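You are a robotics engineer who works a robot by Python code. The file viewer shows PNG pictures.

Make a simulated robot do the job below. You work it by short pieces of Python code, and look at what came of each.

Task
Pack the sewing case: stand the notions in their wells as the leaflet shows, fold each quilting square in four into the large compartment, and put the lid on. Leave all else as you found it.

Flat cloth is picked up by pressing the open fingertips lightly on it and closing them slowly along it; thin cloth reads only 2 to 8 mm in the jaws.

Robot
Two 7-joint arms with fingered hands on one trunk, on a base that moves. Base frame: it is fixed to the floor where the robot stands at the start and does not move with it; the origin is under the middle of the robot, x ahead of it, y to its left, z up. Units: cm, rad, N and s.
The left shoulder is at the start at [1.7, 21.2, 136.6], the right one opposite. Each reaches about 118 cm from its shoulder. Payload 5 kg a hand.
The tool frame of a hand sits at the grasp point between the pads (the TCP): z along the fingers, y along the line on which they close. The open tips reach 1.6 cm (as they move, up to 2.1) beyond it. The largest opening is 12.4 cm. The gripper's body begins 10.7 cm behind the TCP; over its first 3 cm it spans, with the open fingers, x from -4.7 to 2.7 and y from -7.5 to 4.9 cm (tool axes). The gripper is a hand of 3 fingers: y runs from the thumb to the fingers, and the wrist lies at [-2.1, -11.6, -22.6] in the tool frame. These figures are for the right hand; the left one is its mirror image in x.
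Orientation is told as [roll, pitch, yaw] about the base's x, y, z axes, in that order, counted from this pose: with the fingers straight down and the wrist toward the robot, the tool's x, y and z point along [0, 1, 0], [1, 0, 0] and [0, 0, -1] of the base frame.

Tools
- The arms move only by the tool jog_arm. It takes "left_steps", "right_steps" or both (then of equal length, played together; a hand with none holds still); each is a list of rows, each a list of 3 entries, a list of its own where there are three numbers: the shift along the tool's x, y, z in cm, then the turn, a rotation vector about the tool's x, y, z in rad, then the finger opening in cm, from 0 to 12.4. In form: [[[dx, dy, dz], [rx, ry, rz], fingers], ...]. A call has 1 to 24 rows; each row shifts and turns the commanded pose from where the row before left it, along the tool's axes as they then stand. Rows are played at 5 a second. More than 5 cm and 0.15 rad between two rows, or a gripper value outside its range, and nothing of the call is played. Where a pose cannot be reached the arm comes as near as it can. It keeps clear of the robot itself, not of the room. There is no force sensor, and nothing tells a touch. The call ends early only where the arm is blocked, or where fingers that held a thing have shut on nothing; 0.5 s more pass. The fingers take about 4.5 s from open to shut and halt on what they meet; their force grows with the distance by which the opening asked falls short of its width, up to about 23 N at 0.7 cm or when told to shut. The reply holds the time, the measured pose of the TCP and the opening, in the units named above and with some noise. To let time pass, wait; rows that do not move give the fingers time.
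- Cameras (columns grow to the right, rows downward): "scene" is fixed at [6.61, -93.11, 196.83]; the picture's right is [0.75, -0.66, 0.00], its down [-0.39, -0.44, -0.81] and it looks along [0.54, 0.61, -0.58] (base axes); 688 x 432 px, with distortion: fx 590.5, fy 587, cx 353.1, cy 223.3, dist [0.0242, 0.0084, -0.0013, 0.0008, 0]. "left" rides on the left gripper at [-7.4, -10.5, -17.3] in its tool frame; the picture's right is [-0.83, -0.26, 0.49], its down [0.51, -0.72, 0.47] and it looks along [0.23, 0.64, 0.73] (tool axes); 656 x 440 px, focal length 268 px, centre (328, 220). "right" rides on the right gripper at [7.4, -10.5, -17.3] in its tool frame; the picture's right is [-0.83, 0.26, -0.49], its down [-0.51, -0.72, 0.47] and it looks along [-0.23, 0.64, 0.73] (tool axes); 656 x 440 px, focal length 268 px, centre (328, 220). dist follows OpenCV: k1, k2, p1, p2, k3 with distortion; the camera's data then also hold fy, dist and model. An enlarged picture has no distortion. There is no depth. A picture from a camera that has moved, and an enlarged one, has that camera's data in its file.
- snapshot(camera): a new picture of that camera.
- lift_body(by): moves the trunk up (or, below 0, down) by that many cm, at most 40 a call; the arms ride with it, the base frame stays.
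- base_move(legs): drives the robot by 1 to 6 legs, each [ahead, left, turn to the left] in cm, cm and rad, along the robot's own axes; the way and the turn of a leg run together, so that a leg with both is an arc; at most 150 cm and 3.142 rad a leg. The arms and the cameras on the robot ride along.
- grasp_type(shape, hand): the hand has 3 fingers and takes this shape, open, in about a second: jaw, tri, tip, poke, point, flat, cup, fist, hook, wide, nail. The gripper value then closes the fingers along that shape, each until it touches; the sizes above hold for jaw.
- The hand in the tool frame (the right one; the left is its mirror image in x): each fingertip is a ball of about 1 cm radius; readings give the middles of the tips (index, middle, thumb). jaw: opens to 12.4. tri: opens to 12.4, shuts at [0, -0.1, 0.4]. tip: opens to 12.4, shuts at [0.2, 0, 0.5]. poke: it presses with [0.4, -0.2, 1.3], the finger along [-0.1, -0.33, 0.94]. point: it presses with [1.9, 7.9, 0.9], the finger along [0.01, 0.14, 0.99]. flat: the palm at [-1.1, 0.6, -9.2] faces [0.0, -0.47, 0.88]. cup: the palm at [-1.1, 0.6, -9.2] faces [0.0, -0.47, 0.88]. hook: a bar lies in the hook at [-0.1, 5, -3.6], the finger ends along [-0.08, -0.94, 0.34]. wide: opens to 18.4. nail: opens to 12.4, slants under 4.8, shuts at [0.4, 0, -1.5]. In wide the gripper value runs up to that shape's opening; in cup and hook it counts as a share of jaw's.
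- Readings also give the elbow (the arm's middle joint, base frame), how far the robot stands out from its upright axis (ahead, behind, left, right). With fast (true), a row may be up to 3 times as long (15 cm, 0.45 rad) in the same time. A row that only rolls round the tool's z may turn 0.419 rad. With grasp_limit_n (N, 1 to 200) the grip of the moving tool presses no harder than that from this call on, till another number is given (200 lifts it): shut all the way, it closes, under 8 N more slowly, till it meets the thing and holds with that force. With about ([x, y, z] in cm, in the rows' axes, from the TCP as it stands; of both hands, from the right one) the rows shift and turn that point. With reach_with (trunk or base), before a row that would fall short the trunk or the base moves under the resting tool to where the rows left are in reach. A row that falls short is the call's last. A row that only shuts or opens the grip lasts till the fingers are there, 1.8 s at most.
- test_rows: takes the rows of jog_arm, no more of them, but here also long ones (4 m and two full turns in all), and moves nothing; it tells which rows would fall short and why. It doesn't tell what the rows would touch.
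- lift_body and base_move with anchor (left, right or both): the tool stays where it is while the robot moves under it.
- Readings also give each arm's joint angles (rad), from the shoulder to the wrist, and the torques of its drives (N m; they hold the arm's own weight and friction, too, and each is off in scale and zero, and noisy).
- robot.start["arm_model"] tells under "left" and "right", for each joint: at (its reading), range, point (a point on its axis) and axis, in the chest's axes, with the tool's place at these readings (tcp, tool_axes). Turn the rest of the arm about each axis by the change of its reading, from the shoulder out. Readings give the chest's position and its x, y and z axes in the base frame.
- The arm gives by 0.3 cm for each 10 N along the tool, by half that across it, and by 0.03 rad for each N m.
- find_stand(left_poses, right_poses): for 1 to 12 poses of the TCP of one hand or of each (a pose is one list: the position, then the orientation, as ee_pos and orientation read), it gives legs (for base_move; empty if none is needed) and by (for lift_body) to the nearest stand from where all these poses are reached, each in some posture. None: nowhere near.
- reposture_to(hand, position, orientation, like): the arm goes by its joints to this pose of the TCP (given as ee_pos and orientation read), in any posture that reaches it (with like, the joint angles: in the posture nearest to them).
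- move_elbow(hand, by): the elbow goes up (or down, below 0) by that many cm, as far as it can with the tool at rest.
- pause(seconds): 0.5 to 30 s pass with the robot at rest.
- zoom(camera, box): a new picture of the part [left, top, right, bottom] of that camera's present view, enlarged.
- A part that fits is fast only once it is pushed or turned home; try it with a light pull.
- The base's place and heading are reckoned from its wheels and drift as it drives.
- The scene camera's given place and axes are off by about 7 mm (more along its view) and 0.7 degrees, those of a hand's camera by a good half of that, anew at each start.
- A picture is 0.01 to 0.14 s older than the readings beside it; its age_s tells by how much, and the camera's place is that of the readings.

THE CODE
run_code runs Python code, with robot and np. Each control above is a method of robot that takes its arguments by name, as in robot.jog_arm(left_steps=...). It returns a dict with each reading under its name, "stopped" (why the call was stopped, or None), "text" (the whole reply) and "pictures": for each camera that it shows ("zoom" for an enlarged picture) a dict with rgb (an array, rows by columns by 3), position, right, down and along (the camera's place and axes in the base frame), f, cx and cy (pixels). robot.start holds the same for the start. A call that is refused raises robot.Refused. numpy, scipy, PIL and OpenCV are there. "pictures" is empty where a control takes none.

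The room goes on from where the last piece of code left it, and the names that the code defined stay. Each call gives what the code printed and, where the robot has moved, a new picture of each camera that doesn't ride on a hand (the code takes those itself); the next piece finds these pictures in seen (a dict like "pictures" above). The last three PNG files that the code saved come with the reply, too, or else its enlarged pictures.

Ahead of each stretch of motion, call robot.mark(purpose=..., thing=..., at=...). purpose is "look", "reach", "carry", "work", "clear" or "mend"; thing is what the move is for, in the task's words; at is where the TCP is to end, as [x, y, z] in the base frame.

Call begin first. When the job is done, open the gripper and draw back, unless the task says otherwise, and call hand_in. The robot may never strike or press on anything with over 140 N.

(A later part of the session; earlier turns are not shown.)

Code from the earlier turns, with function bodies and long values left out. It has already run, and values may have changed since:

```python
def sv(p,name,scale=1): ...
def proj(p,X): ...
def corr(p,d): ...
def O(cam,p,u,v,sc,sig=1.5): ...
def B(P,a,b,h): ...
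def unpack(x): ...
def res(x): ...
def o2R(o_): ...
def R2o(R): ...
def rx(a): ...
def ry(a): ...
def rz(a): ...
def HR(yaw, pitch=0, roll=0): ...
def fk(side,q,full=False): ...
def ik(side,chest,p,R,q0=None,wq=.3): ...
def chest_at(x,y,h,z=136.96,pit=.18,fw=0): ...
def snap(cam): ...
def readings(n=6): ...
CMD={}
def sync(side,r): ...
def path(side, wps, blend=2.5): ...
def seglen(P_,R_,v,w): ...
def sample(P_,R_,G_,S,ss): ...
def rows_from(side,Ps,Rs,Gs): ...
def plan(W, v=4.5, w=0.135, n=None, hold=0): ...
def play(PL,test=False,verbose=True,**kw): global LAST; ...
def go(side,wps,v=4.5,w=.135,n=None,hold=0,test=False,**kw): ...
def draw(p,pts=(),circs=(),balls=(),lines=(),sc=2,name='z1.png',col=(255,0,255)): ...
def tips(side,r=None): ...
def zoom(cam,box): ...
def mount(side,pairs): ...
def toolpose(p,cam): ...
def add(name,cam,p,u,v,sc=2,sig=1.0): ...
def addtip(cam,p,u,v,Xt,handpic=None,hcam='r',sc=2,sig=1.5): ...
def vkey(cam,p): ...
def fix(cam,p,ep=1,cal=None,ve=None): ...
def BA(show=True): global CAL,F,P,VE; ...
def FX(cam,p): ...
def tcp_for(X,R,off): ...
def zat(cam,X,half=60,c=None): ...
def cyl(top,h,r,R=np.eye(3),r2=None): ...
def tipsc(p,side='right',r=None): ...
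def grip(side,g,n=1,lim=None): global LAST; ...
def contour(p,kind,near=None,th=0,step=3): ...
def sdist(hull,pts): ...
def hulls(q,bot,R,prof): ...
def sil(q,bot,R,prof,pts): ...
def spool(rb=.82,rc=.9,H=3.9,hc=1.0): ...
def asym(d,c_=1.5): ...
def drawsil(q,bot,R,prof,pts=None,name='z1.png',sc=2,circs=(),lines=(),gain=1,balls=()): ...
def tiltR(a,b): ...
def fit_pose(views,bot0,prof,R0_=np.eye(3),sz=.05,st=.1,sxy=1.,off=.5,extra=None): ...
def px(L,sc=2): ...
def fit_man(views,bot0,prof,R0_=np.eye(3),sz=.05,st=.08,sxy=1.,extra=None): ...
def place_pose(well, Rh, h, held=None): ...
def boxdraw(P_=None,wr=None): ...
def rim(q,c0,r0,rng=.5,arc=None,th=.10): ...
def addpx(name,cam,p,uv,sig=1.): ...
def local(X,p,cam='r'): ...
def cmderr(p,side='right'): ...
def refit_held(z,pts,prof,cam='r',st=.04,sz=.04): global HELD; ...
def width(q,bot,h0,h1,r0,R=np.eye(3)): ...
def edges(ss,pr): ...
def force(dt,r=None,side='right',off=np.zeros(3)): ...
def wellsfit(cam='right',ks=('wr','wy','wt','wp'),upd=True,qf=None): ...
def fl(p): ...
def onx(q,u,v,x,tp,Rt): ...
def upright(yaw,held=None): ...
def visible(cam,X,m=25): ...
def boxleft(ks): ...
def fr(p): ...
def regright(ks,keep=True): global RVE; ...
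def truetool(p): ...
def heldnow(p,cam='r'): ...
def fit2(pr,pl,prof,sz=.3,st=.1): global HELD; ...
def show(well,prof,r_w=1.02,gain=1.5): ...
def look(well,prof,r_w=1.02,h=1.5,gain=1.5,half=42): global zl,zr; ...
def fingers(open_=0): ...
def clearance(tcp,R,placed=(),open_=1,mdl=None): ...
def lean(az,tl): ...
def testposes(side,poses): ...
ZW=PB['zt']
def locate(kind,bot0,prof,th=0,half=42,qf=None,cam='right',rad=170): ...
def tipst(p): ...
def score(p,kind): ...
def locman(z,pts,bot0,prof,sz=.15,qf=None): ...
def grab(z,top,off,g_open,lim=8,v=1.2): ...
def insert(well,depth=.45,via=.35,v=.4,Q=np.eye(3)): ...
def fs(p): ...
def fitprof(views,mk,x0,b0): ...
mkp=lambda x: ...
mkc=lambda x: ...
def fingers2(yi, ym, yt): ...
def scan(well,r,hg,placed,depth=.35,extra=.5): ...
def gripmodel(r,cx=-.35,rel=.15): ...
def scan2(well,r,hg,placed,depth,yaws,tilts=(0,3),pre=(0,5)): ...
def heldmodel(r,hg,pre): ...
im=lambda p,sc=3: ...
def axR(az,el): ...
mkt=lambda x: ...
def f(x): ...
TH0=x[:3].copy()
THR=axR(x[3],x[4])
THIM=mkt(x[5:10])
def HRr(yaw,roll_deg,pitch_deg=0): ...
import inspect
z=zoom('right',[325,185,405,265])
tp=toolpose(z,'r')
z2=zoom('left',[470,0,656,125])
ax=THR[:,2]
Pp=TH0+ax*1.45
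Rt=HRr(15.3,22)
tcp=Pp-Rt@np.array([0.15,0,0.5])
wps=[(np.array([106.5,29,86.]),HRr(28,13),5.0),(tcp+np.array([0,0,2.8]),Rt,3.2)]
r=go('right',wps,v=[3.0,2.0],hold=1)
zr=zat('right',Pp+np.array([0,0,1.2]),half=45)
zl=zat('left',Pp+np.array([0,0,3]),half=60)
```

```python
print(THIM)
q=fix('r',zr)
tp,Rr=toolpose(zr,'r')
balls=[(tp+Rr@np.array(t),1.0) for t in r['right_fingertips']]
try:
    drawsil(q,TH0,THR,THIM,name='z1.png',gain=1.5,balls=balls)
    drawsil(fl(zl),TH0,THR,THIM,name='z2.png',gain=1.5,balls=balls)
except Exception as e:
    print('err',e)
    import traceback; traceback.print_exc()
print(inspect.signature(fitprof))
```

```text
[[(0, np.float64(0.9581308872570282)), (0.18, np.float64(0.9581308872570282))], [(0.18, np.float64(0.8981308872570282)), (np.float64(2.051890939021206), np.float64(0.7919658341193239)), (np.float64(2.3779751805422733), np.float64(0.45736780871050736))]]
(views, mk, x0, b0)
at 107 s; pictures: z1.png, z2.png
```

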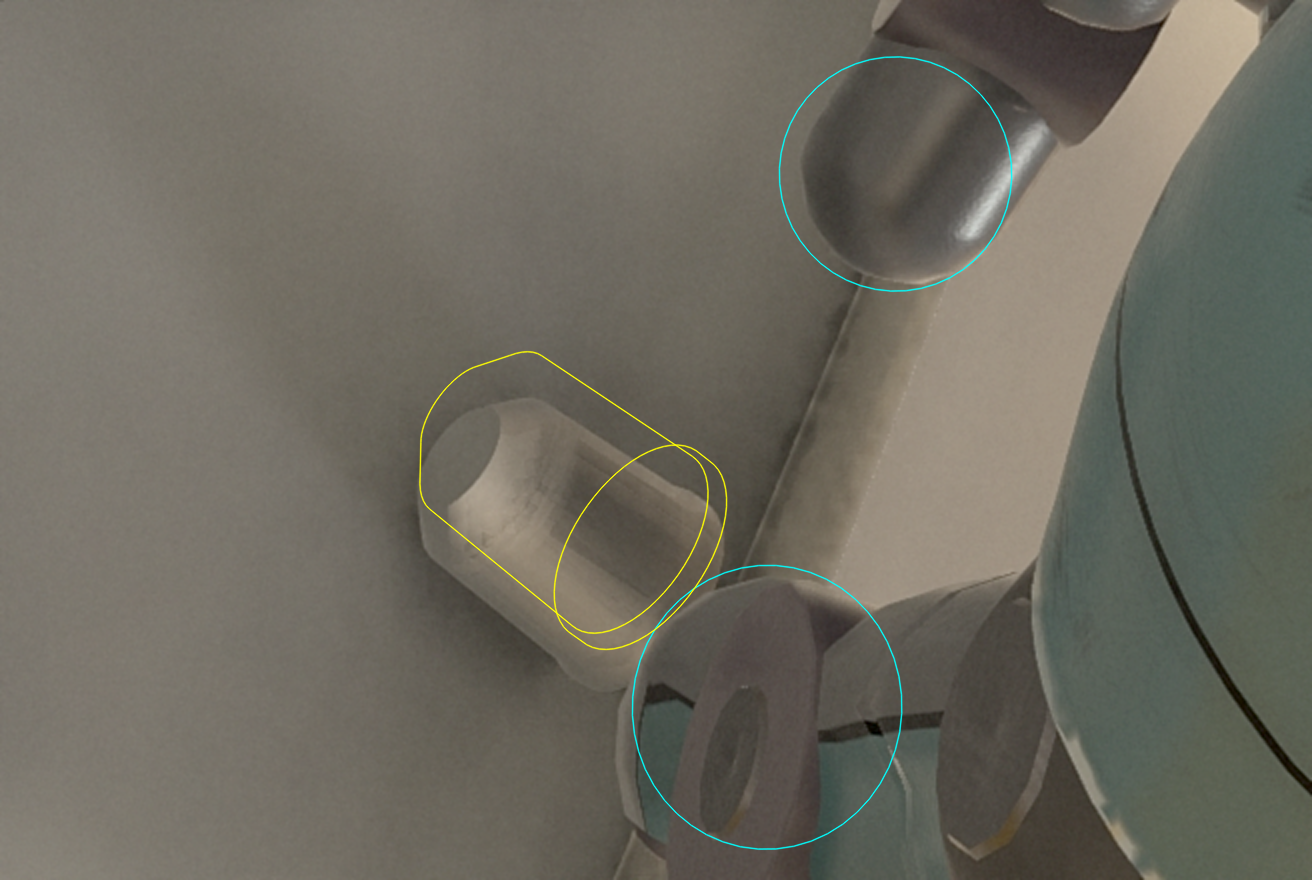

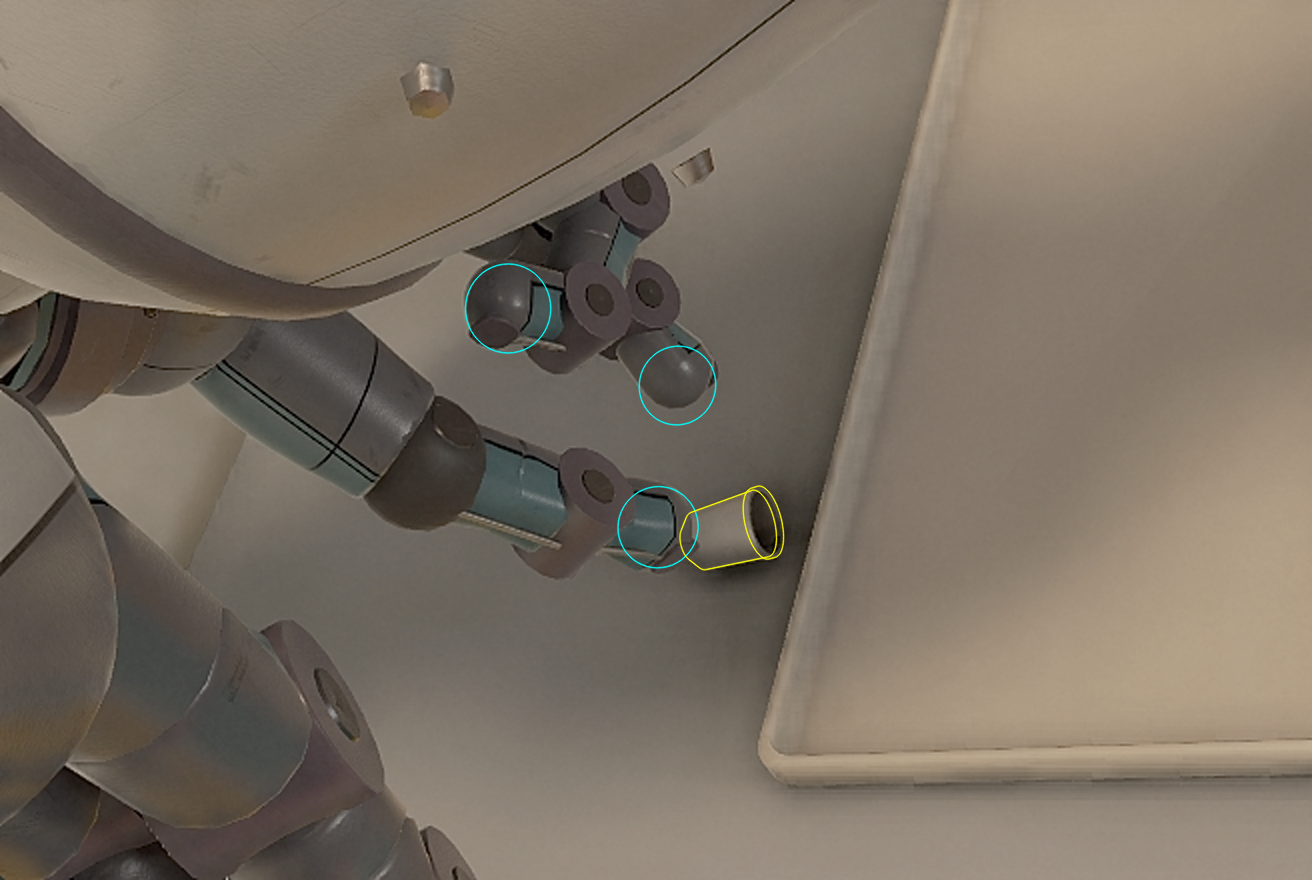

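```python
def jac(q,X):
    J=np.zeros((2,3))
    for i in range(3):
        d=np.zeros(3); d[i]=0.05
        J[:,i]=(np.array(proj(q,X+d)).ravel()-np.array(proj(q,X-d)).ravel())/0.1
    return J*2
ql=fl(zl)
Jr=jac(q,Pp); Jl=jac(ql,balls[0][0]); 
print(Jr,Jl)
A=np.vstack([-Jr/100,Jl/40]); b=np.r_[np.array([-2,43])/100,np.array([-5.5,-12.5])/40]
d,res,_,sv_=np.linalg.lstsq(A,b,rcond=None); print(d,A@d-b,sv_)
print(q['position'],ql['position'])
```

```text
[[ 54.72 -61.39  82.22]
 [-82.1  -85.1  -12.9 ]] [[ 13.21 -32.   -16.36]
 [-30.43   1.29 -24.98]]
[0.28 0.25 0.07] [-0.04  0.03  0.    0.06] [1.54 1.32 0.73]
[88.92 48.43 93.29] [ 75.39   9.46 113.71]
at 107 s; pictures: none, as the robot has not moved
```

```python
dlt=d.copy()
Pt=TH0+ax*1.42; Pt[2]=76.84
err=tp-CMD['right'][0]; print('err',err)
tcp=Pt-dlt-Rt@np.array([0.15,-0.05,0.38])-err*np.array([1,1,0])
T0=np.array(r['right_joint torques'])
robot.mark(purpose='reach',thing='thimble',at=tcp.round(1).tolist())
r=go('right',[(tcp+np.array([0,0,0.6]),Rt,3.0),(tcp,Rt,3.0)],v=[1.2,0.6])
print('force',force(np.array(r['right_joint torques'])-T0,r))
r=grip('right',0,n=1,lim=6)
print(r['right_opening'],r['right_fingertips'])
zr=zat('right',Pt-dlt,half=45); sv(zr,'a.png',2)
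zl=zat('left',Pt+np.array([0,0,1]),half=42); sv(zl,'b.png',2)
```

```text
err [ 0.14 -0.11  0.02]
right t 107.8 pos [101.85, 38.03, 77.3] err [ 0.11 -0.01  0.12] rot err [-0.002, 0.001, -0.003] open 3.02 elbow [99.91, 0.52, 112.19] chest z 136.98
{"right joints allow a turn about the tool's z of": [0.0, -2.269]}
force (array([ 0.12, -0.34,  1.56]), array([3.66]))
right t 109.5 open 0.8 [[0.16, 1.63, 0.58], [-1.23, -0.4, -6.19], [0.05, -1.47, 0.44]] [101.97, 38.05, 77.34] None
0.8 [[0.16, 1.63, 0.58], [-1.23, -0.4, -6.19], [0.05, -1.47, 0.44]]
at 110 s; pictures: scene, a.png, b.png
```

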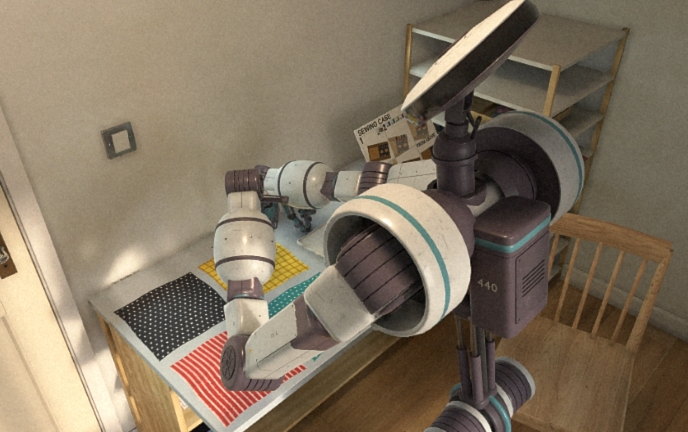

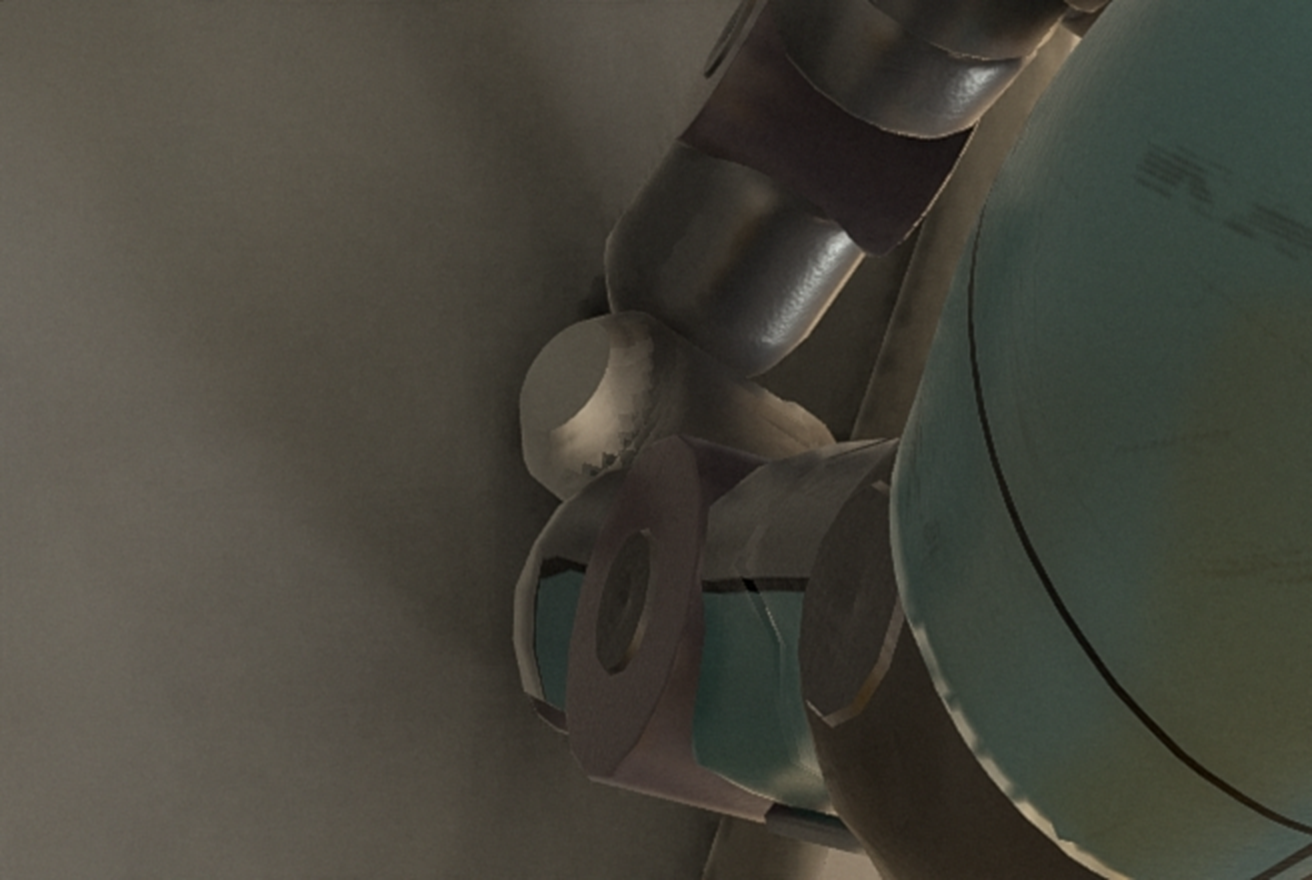

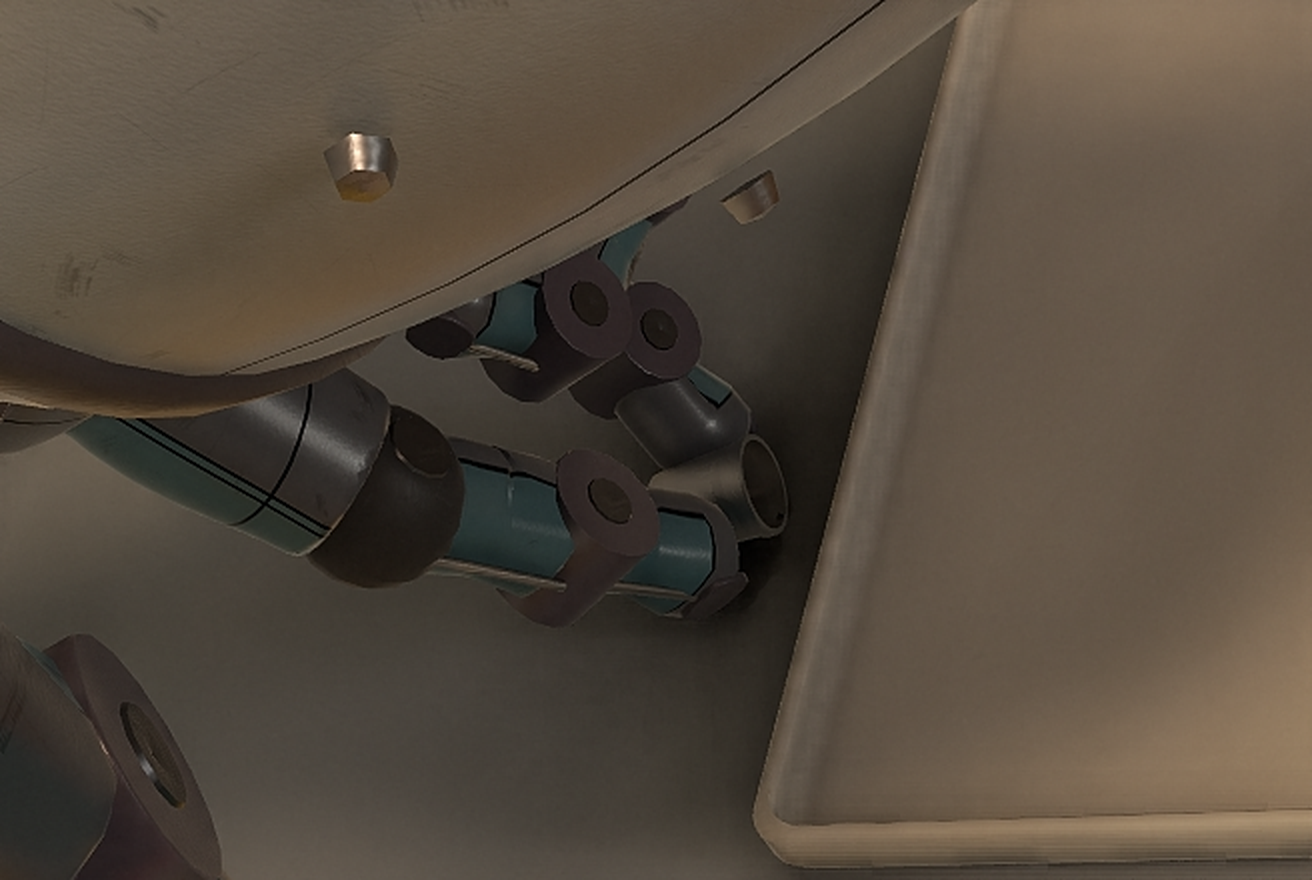

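```python
import cv2
from scipy.optimize import least_squares
from scipy.spatial.transform import Rotation as Rot
def ringpts(bot,R,h,rad,n=72):
    a=np.linspace(0,2*np.pi,n,endpoint=False)
    return bot+R[:,2]*h+rad*(np.outer(np.cos(a),R[:,0])+np.outer(np.sin(a),R[:,1]))
def P2(q,X):
    return np.array(proj(q,X)).reshape(-1,2)*2+0.5
def sildist(q,bot,R,prof,pts):
    out=None
    for part in prof:
        uv=P2(q,np.vstack([ringpts(bot,R,h,rad) for h,rad in part]))
        hull=cv2.convexHull(uv.astype(np.float32))
        dd=np.array([-cv2.pointPolygonTest(hull,(float(a),float(b)),True) for a,b in pts])
        out=dd if out is None else np.minimum(out,dd)
    return out
def ringdist(q,bot,R,h,rad,pts):
    uv=P2(q,ringpts(bot,R,h,rad)).astype(np.float32).reshape(-1,1,2)
    return np.array([-cv2.pointPolygonTest(uv,(float(a),float(b)),True) for a,b in pts])
def fitgen(views,bot0,R0,prof,sp=0.4,sa=0.3):
    # views: list of (q, silpts, [(h,rad,pts),...], px sigma)
    def un(x): return bot0+x[:3], Rot.from_rotvec(R0[:,0]*x[3]+R0[:,1]*x[4]).as_matrix()@R0
    def f(x):
        b,R=un(x); o=[x[:3]/sp,x[3:]/sa]
        for q,pts,rings,s in views:
            if len(pts): o.append(sildist(q,b,R,prof,pts)/s)
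            for h,rad,pp in rings: o.append(ringdist(q,b,R,h,rad,pp)/s)
        return np.concatenate(o)
    s=least_squares(f,np.zeros(5),diff_step=None,x_scale=0.1,jac=lambda x:np.array([(f(x+e)-f(x-e))/0.02 for e in np.eye(5)*0.01]).T)
    print('res',np.round(s.fun[5:],1)); print('sd',np.sqrt(np.diag(np.linalg.inv(s.jac.T@s.jac))).round(3))
    return un(s.x)
def shifted(q,d):
    q=dict(q); q['position']=np.array(q['position'])+d; return q
q=shifted(fix('r',zr),dlt); ql=fl(zl)
ptsR=[(520,410),(524,385),(545,345),(575,322),(610,313),(640,311),(750,378),(795,402),(815,415),(833,440),(522,445),(528,470),(562,499)]
ringR=[(2.378,0.457,[(609,345),(598,385),(570,418),(551,430),(606,318)])]
ptsL=[(755,435),(789,500),(780,530),(778,460),(700,456),(665,470),(740,541)]
ringL=[(0,0.958,[(741,465),(748,505),(762,531)])]
bT,RT=fitgen([(q,ptsR,ringR,3),(ql,ptsL,ringL,2)],TH0,THR,THIM)
print(bT,RT[:,2])
tp,Rr=toolpose(zr,'r')
print('in tool',Rr.T@(bT-tp-dlt),Rr.T@RT[:,2])
drawsil(q,bT,RT,THIM,name='z1.png',gain=1.5,balls=[(tp+dlt+Rr@np.array(t),1.0) for t in r['right_fingertips']])
drawsil(ql,bT,RT,THIM,name='z2.png',gain=1.5,balls=[(tp+dlt+Rr@np.array(t),1.0) for t in r['right_fingertips']])
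```

```text
res [ 0.4  0.3  0.7  1.1 -0.6 -0.7  1.3  1.6  1.4  0.1 -1.   0.1 -0.1 -0.1  0.1  0.9  2.1  3.4 -1.6  1.6  0.1  0.8 -1.7 -2.2  1.9 -0.4  1.   2.1]
sd [0.02 0.01 0.02 0.01 0.01]
[102.67  36.87  76.69] [-0.29  0.95 -0.05]
in tool [-1.03  0.05  1.24] [ 0.94 -0.04 -0.33]
at 110 s; pictures: z1.png, z2.png
```

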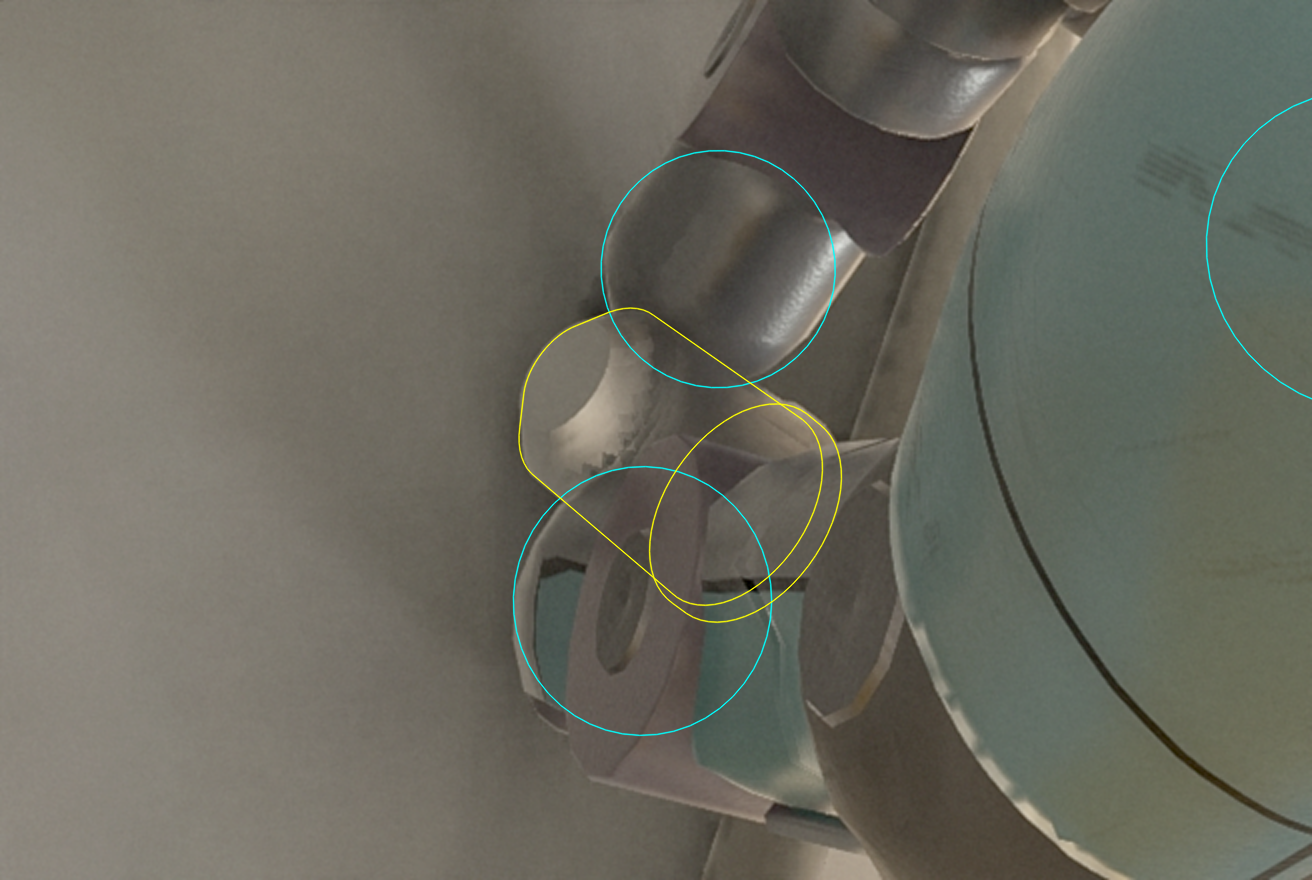

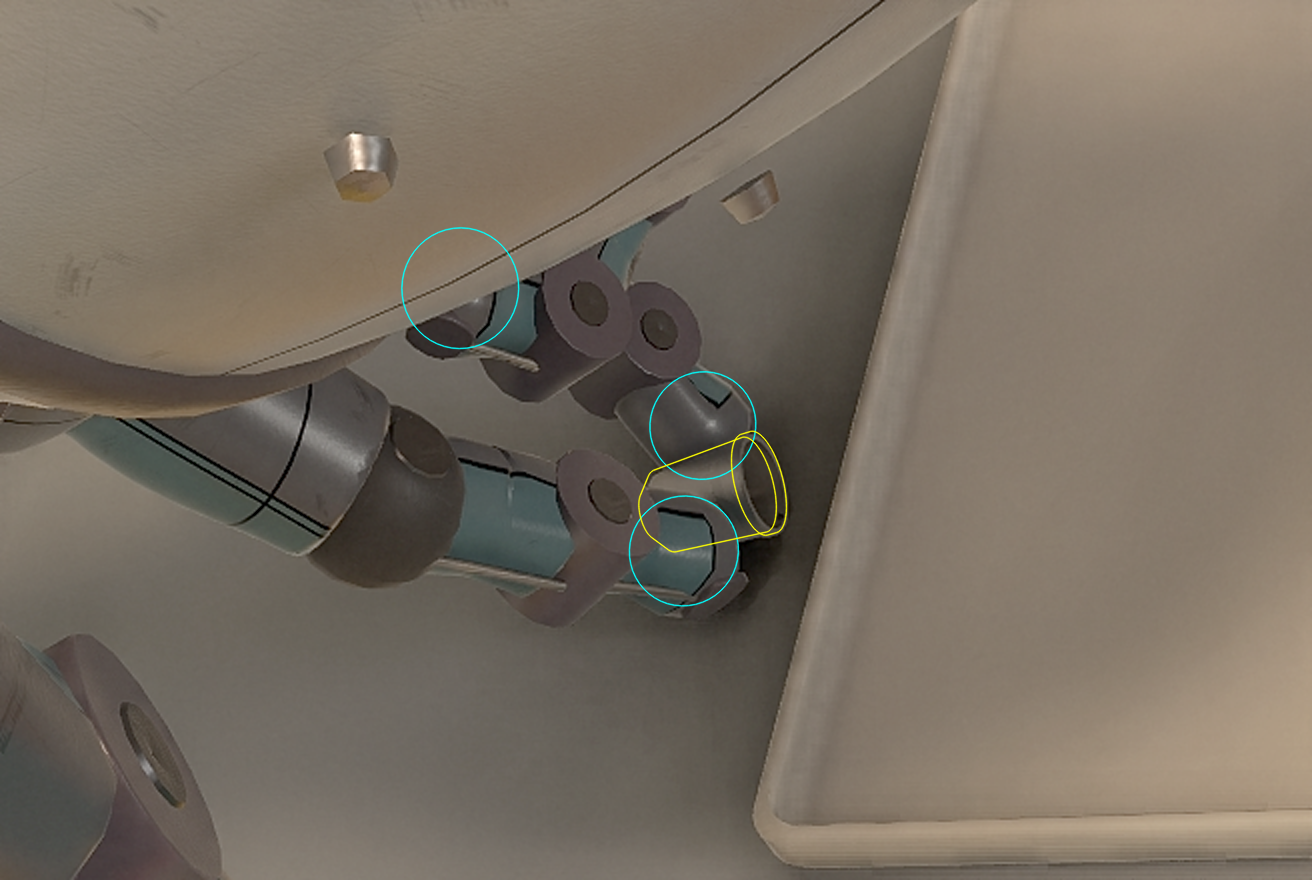

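```python
HB=Rr.T@(bT-tp-dlt); HA=Rr.T@RT
p0,R0,g0=CMD['right']
Rs=HRr(15.3,-64)
foot=np.array([101.0,43.5,75.70+1.2])
tcp=foot-Rs@HB
wps=[(p0+np.array([0,0.2,1.6]),R0,0),(p0+np.array([-0.4,2.5,3.0]),HRr(15.3,-20),0),(tcp,Rs,0)]
print(tcp,(Rs@HA)[:,2])
go('right',wps,v=[0.8,2,2],w=0.12,test=True)
robot.mark(purpose='work',thing='thimble',at=tcp.round(1).tolist())
r=go('right',wps,v=[0.8,2,2],w=0.12)
print(r['right_opening'],r['right_fingertips'],r['right_joint angles'])
zr=zat('right',tcp,half=45); sv(zr,'a.png',2)
pl_=snap('left'); sv(pl_,'b.png',2)
zs=zat('scene',foot,half=30); sv(zs,'c.png',1)
```

```text
[101.12  42.85  78.37] [-0.07  0.11  0.99]
every row is in reach
right fingertips at the last pose, as now bent (base frame): [[102.6, 43.9, 78.2], [102.4, 36.8, 79.9], [99.7, 42.8, 78.1]]
right t 113.2 pos [101.22, 42.82, 78.4] err [ 0.1  -0.03  0.03] rot err [-0.003, 0.001, -0.002] open 0.68 elbow [115.21, -18.89, 97.19] chest z 136.97
{"right joints allow a turn about the tool's z of": [3.84, -4.014]}
0.68 [[0.16, 1.51, 0.62], [-1.21, -0.3, -7.03], [0.05, -1.47, 0.44]] [0.593, 0.435, -0.67, 1.267, -0.654, -0.93, 2.81]
at 113 s; pictures: scene, a.png, b.png, c.png
```

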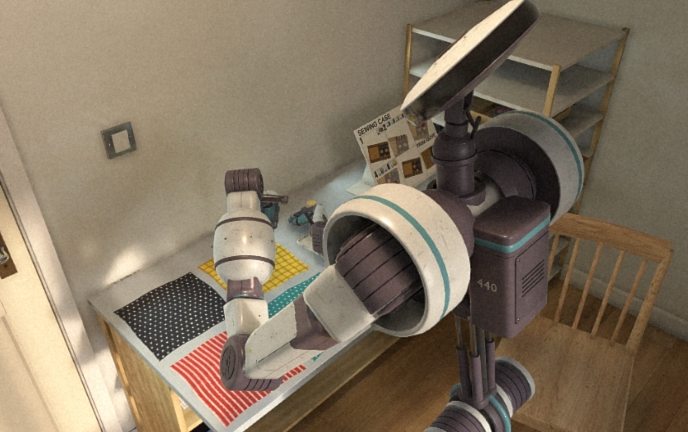

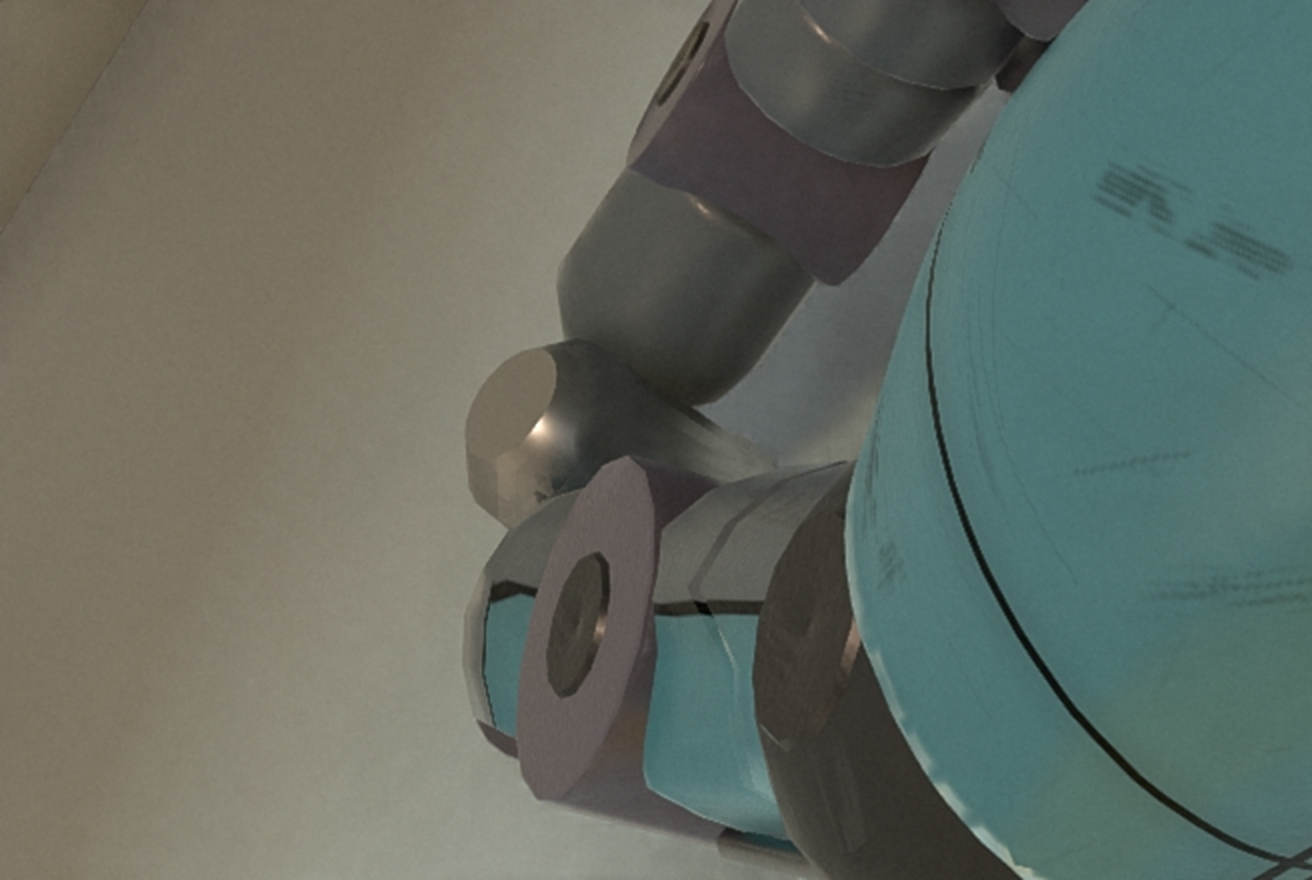

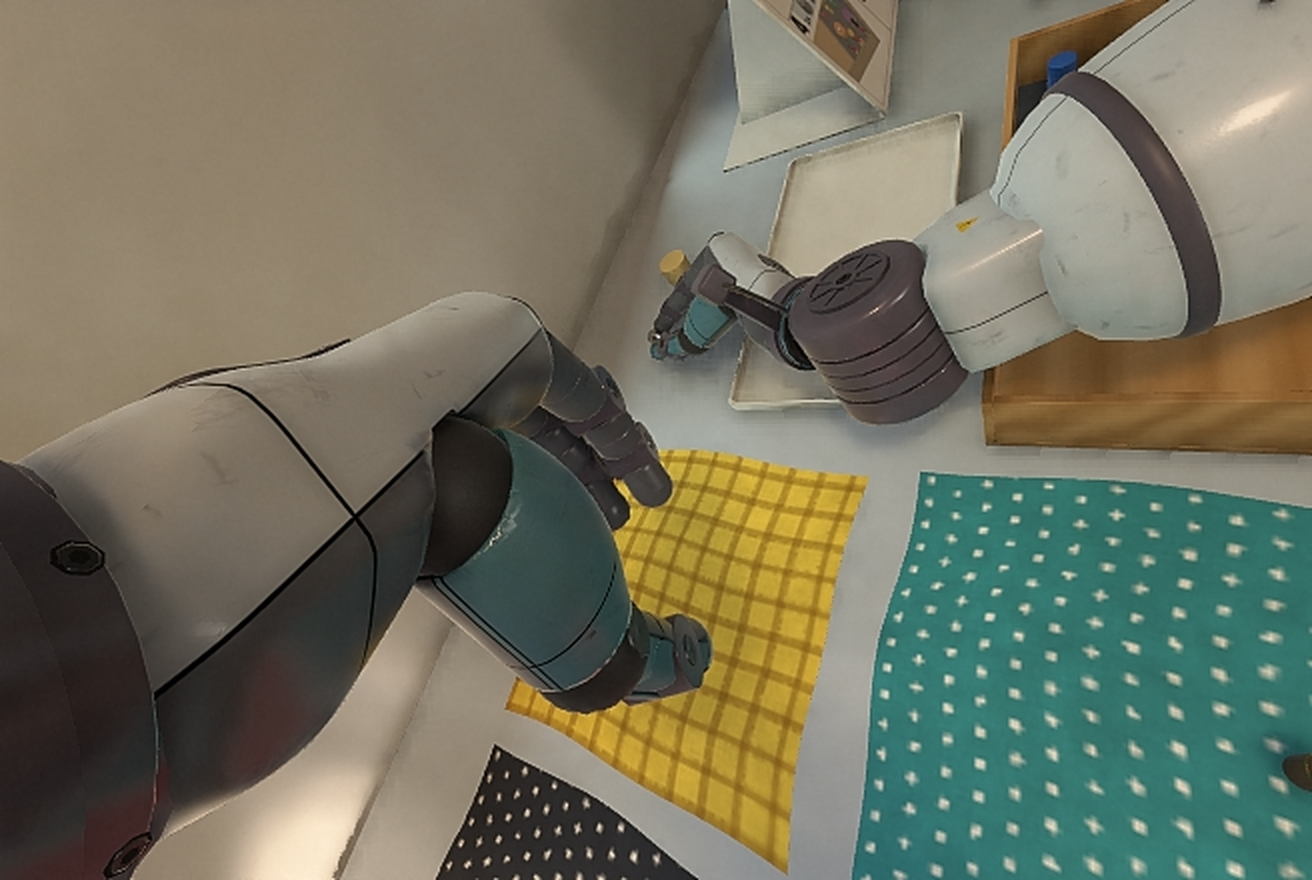

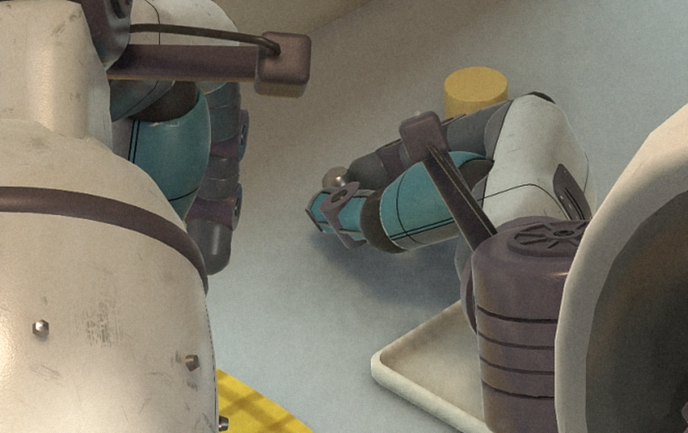

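```python
tp,Rr=toolpose(zr,'r')
q=fix('r',zr)
b0=tp+Rr@HB; R0_=Rr@HA
ptsR=[(466,440),(470,410),(490,372),(520,350),(552,342),(580,339),(700,410),(735,433),(762,450),(777,466),(467,480),(475,502),(507,528)]
ringR=[(2.378,0.457,[(556,378),(548,410),(520,443),(490,458),(470,448),(548,353)])]
bT2,RT2=fitgen([(q,ptsR,ringR,3)],b0,R0_,THIM,sp=0.15,sa=0.15)
print('in tool',Rr.T@(bT2-tp),Rr.T@RT2[:,2], 'world axis',RT2[:,2],bT2)
bl=[(tp+Rr@np.array(t),1.0) for t in r['right_fingertips']]
drawsil(q,bT2,RT2,THIM,name='z1.png',gain=1.3,balls=bl)
zl=zat('left',tp,half=36); ql=fl(zl)
drawsil(ql,bT2,RT2,THIM,name='z2.png',gain=1.3,balls=bl)
zs=zat('scene',tp,half=20); 
drawsil(fs(zs),bT2,RT2,THIM,name='z3.png',gain=1.3,balls=bl)
```

```text
res [-0.2  0.2  0.9  1.2 -0.7 -1.   0.9 -0.4 -0.4 -0.2 -1.  -0.1 -0.4  0.   0.2 -0.1  1.   1.1  1.1]
sd [0.04 0.09 0.08 0.02 0.01]
in tool [-0.97 -0.03  1.29] [ 0.94 -0.05 -0.35] world axis [-0.07  0.09  0.99] [101.01  43.45  76.95]
at 113 s; pictures: z1.png, z2.png, z3.png
```

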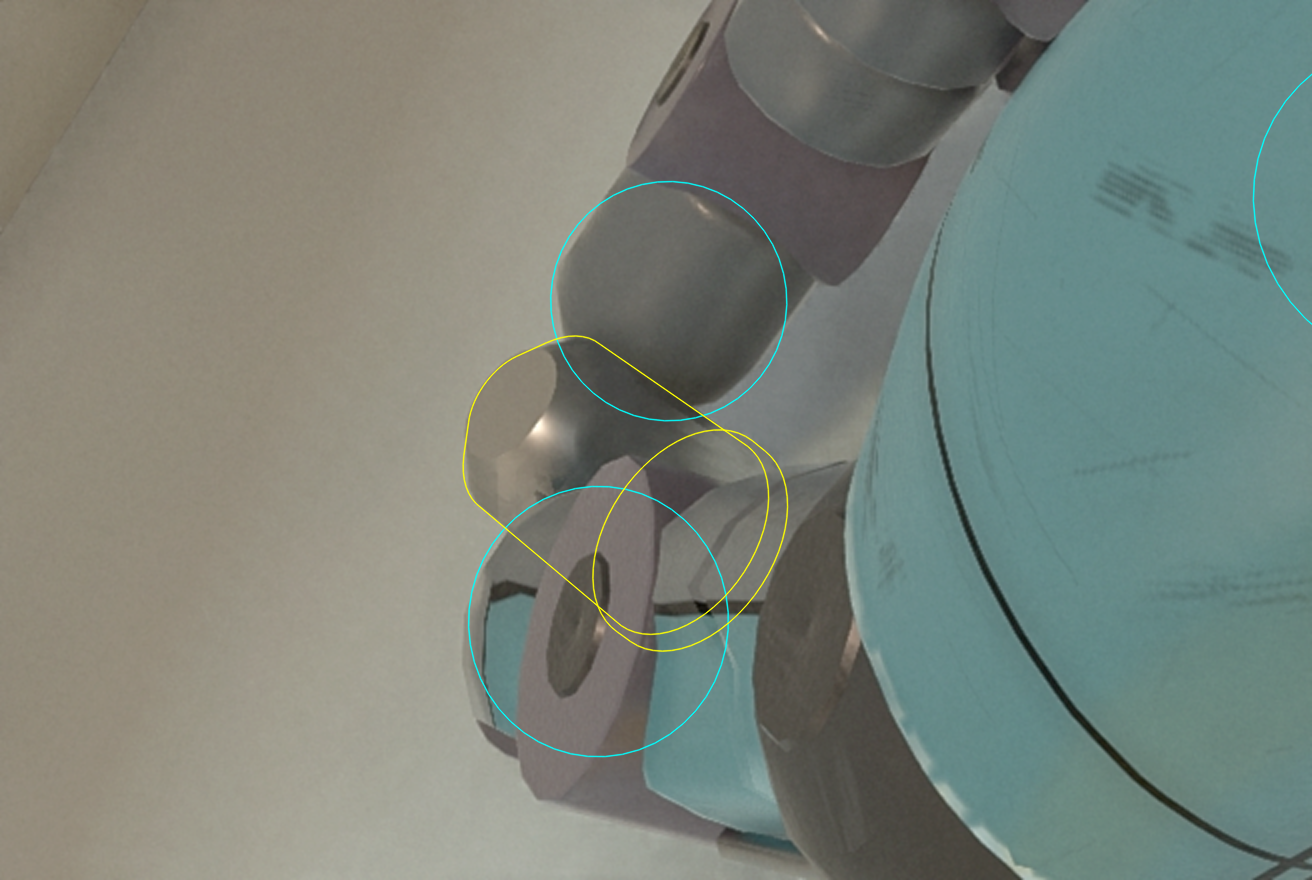

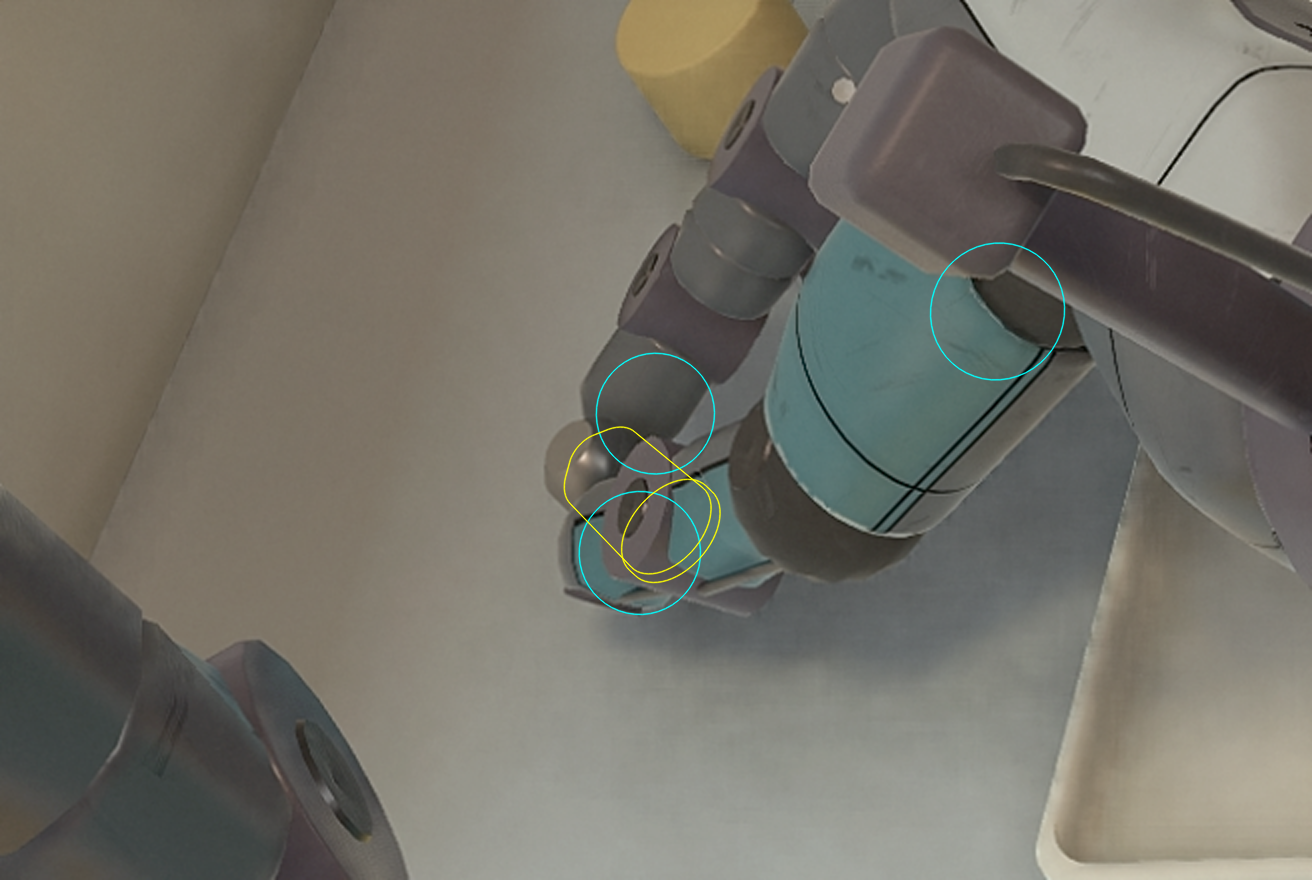

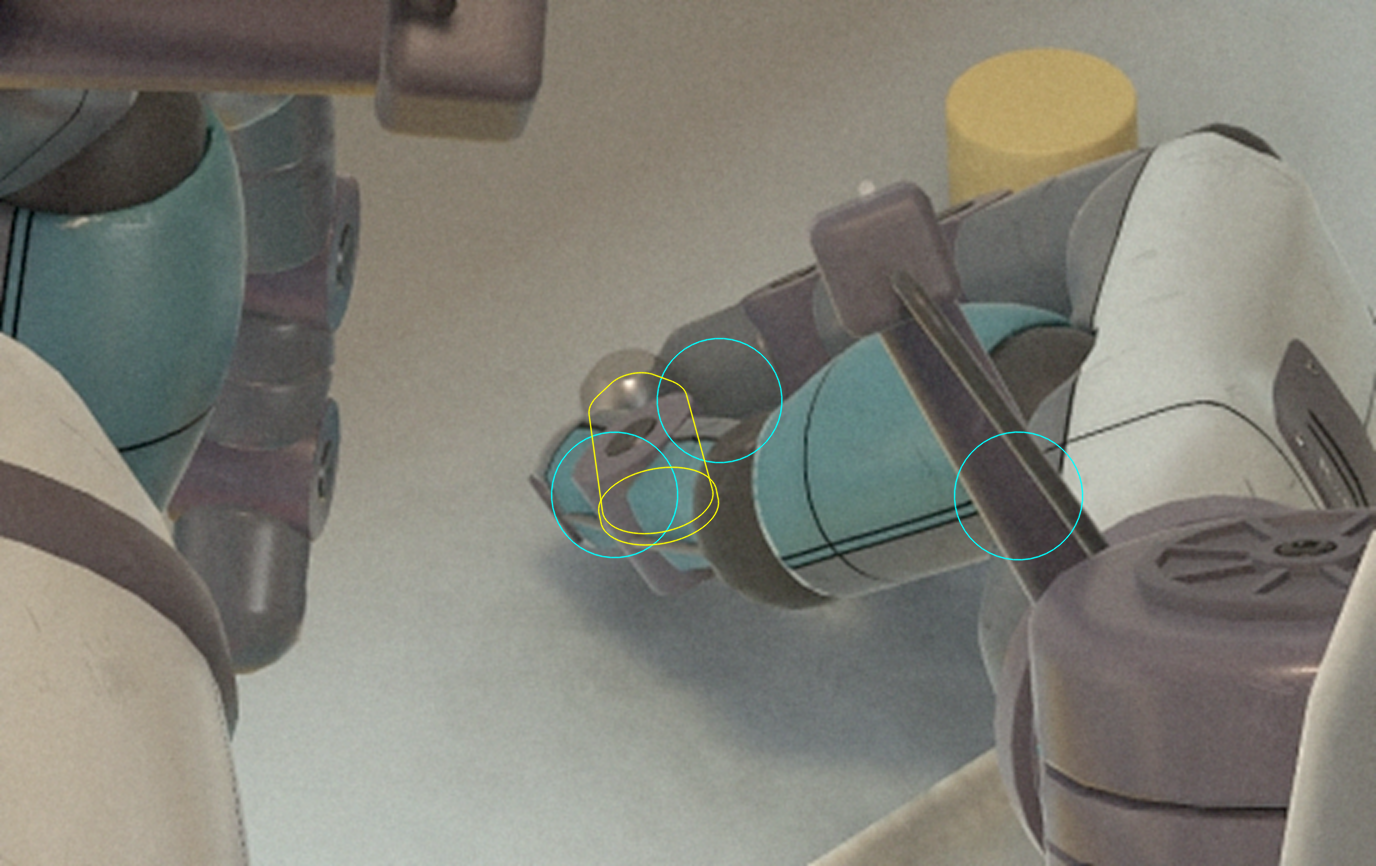

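```python
Js=jac(fs(zs),tp); Jl=jac(ql,tp)
A=np.vstack([Jl/60,Js/62,np.eye(3)*0.3]); b=np.r_[np.array([-19,-8])/60,np.array([-9,-24])/62,0.3*dlt]
d2=np.linalg.lstsq(A,b,rcond=None)[0]; print(d2,A@d2-b)
low=bT2[2]+d2[2]-0.958*np.hypot(*RT2[:2,2])-ZW; print('gap',low)
p0,R0,g0=CMD['right']
T0=np.array(r['right_joint torques'])
tcp=p0-np.array([0,0,min(low,1.4)+0.03])
robot.mark(purpose='work',thing='thimble',at=tcp.round(1).tolist())
r=go('right',[(tcp+np.array([0,0,0.3]),R0,0),(tcp,R0,0)],v=[0.6,0.3])
print('force',force(np.array(r['right_joint torques'])-T0,r),r['right_fingertips'])
zr=zat('right',tcp,half=45); 
tp,Rr=toolpose(zr,'r')
drawsil(fix('r',zr),tp+Rr@(toolpose(zr,'r')[1].T@(bT2-bT2))+Rr@np.array([-0.97,-0.03,1.29]),RT2,THIM,name='z1.png',gain=1.3)
zs=zat('scene',tp,half=20); sv(zs,'z2.png',2)
```

```text
[0.11 0.38 0.15] [-0.02 -0.05 -0.    0.06 -0.05  0.04  0.02]
gap 1.2853148715048803
right t 114.5 pos [101.2, 42.85, 77.01] err [ 0.08 -0.   -0.04] rot err [-0.004, 0.002, -0.002] open 0.45 elbow [112.2, -20.39, 95.3] chest z 136.97
{"right joints allow a turn about the tool's z of": [3.84, -4.189]}
force (array([ 1.01,  2.7 , -1.24]), array([6.64])) [[0.39, 1.03, 0.47], [-1.31, -0.42, -6.52], [0.12, -1.01, 0.36]]
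at 115 s; pictures: scene, z1.png, z2.png
```

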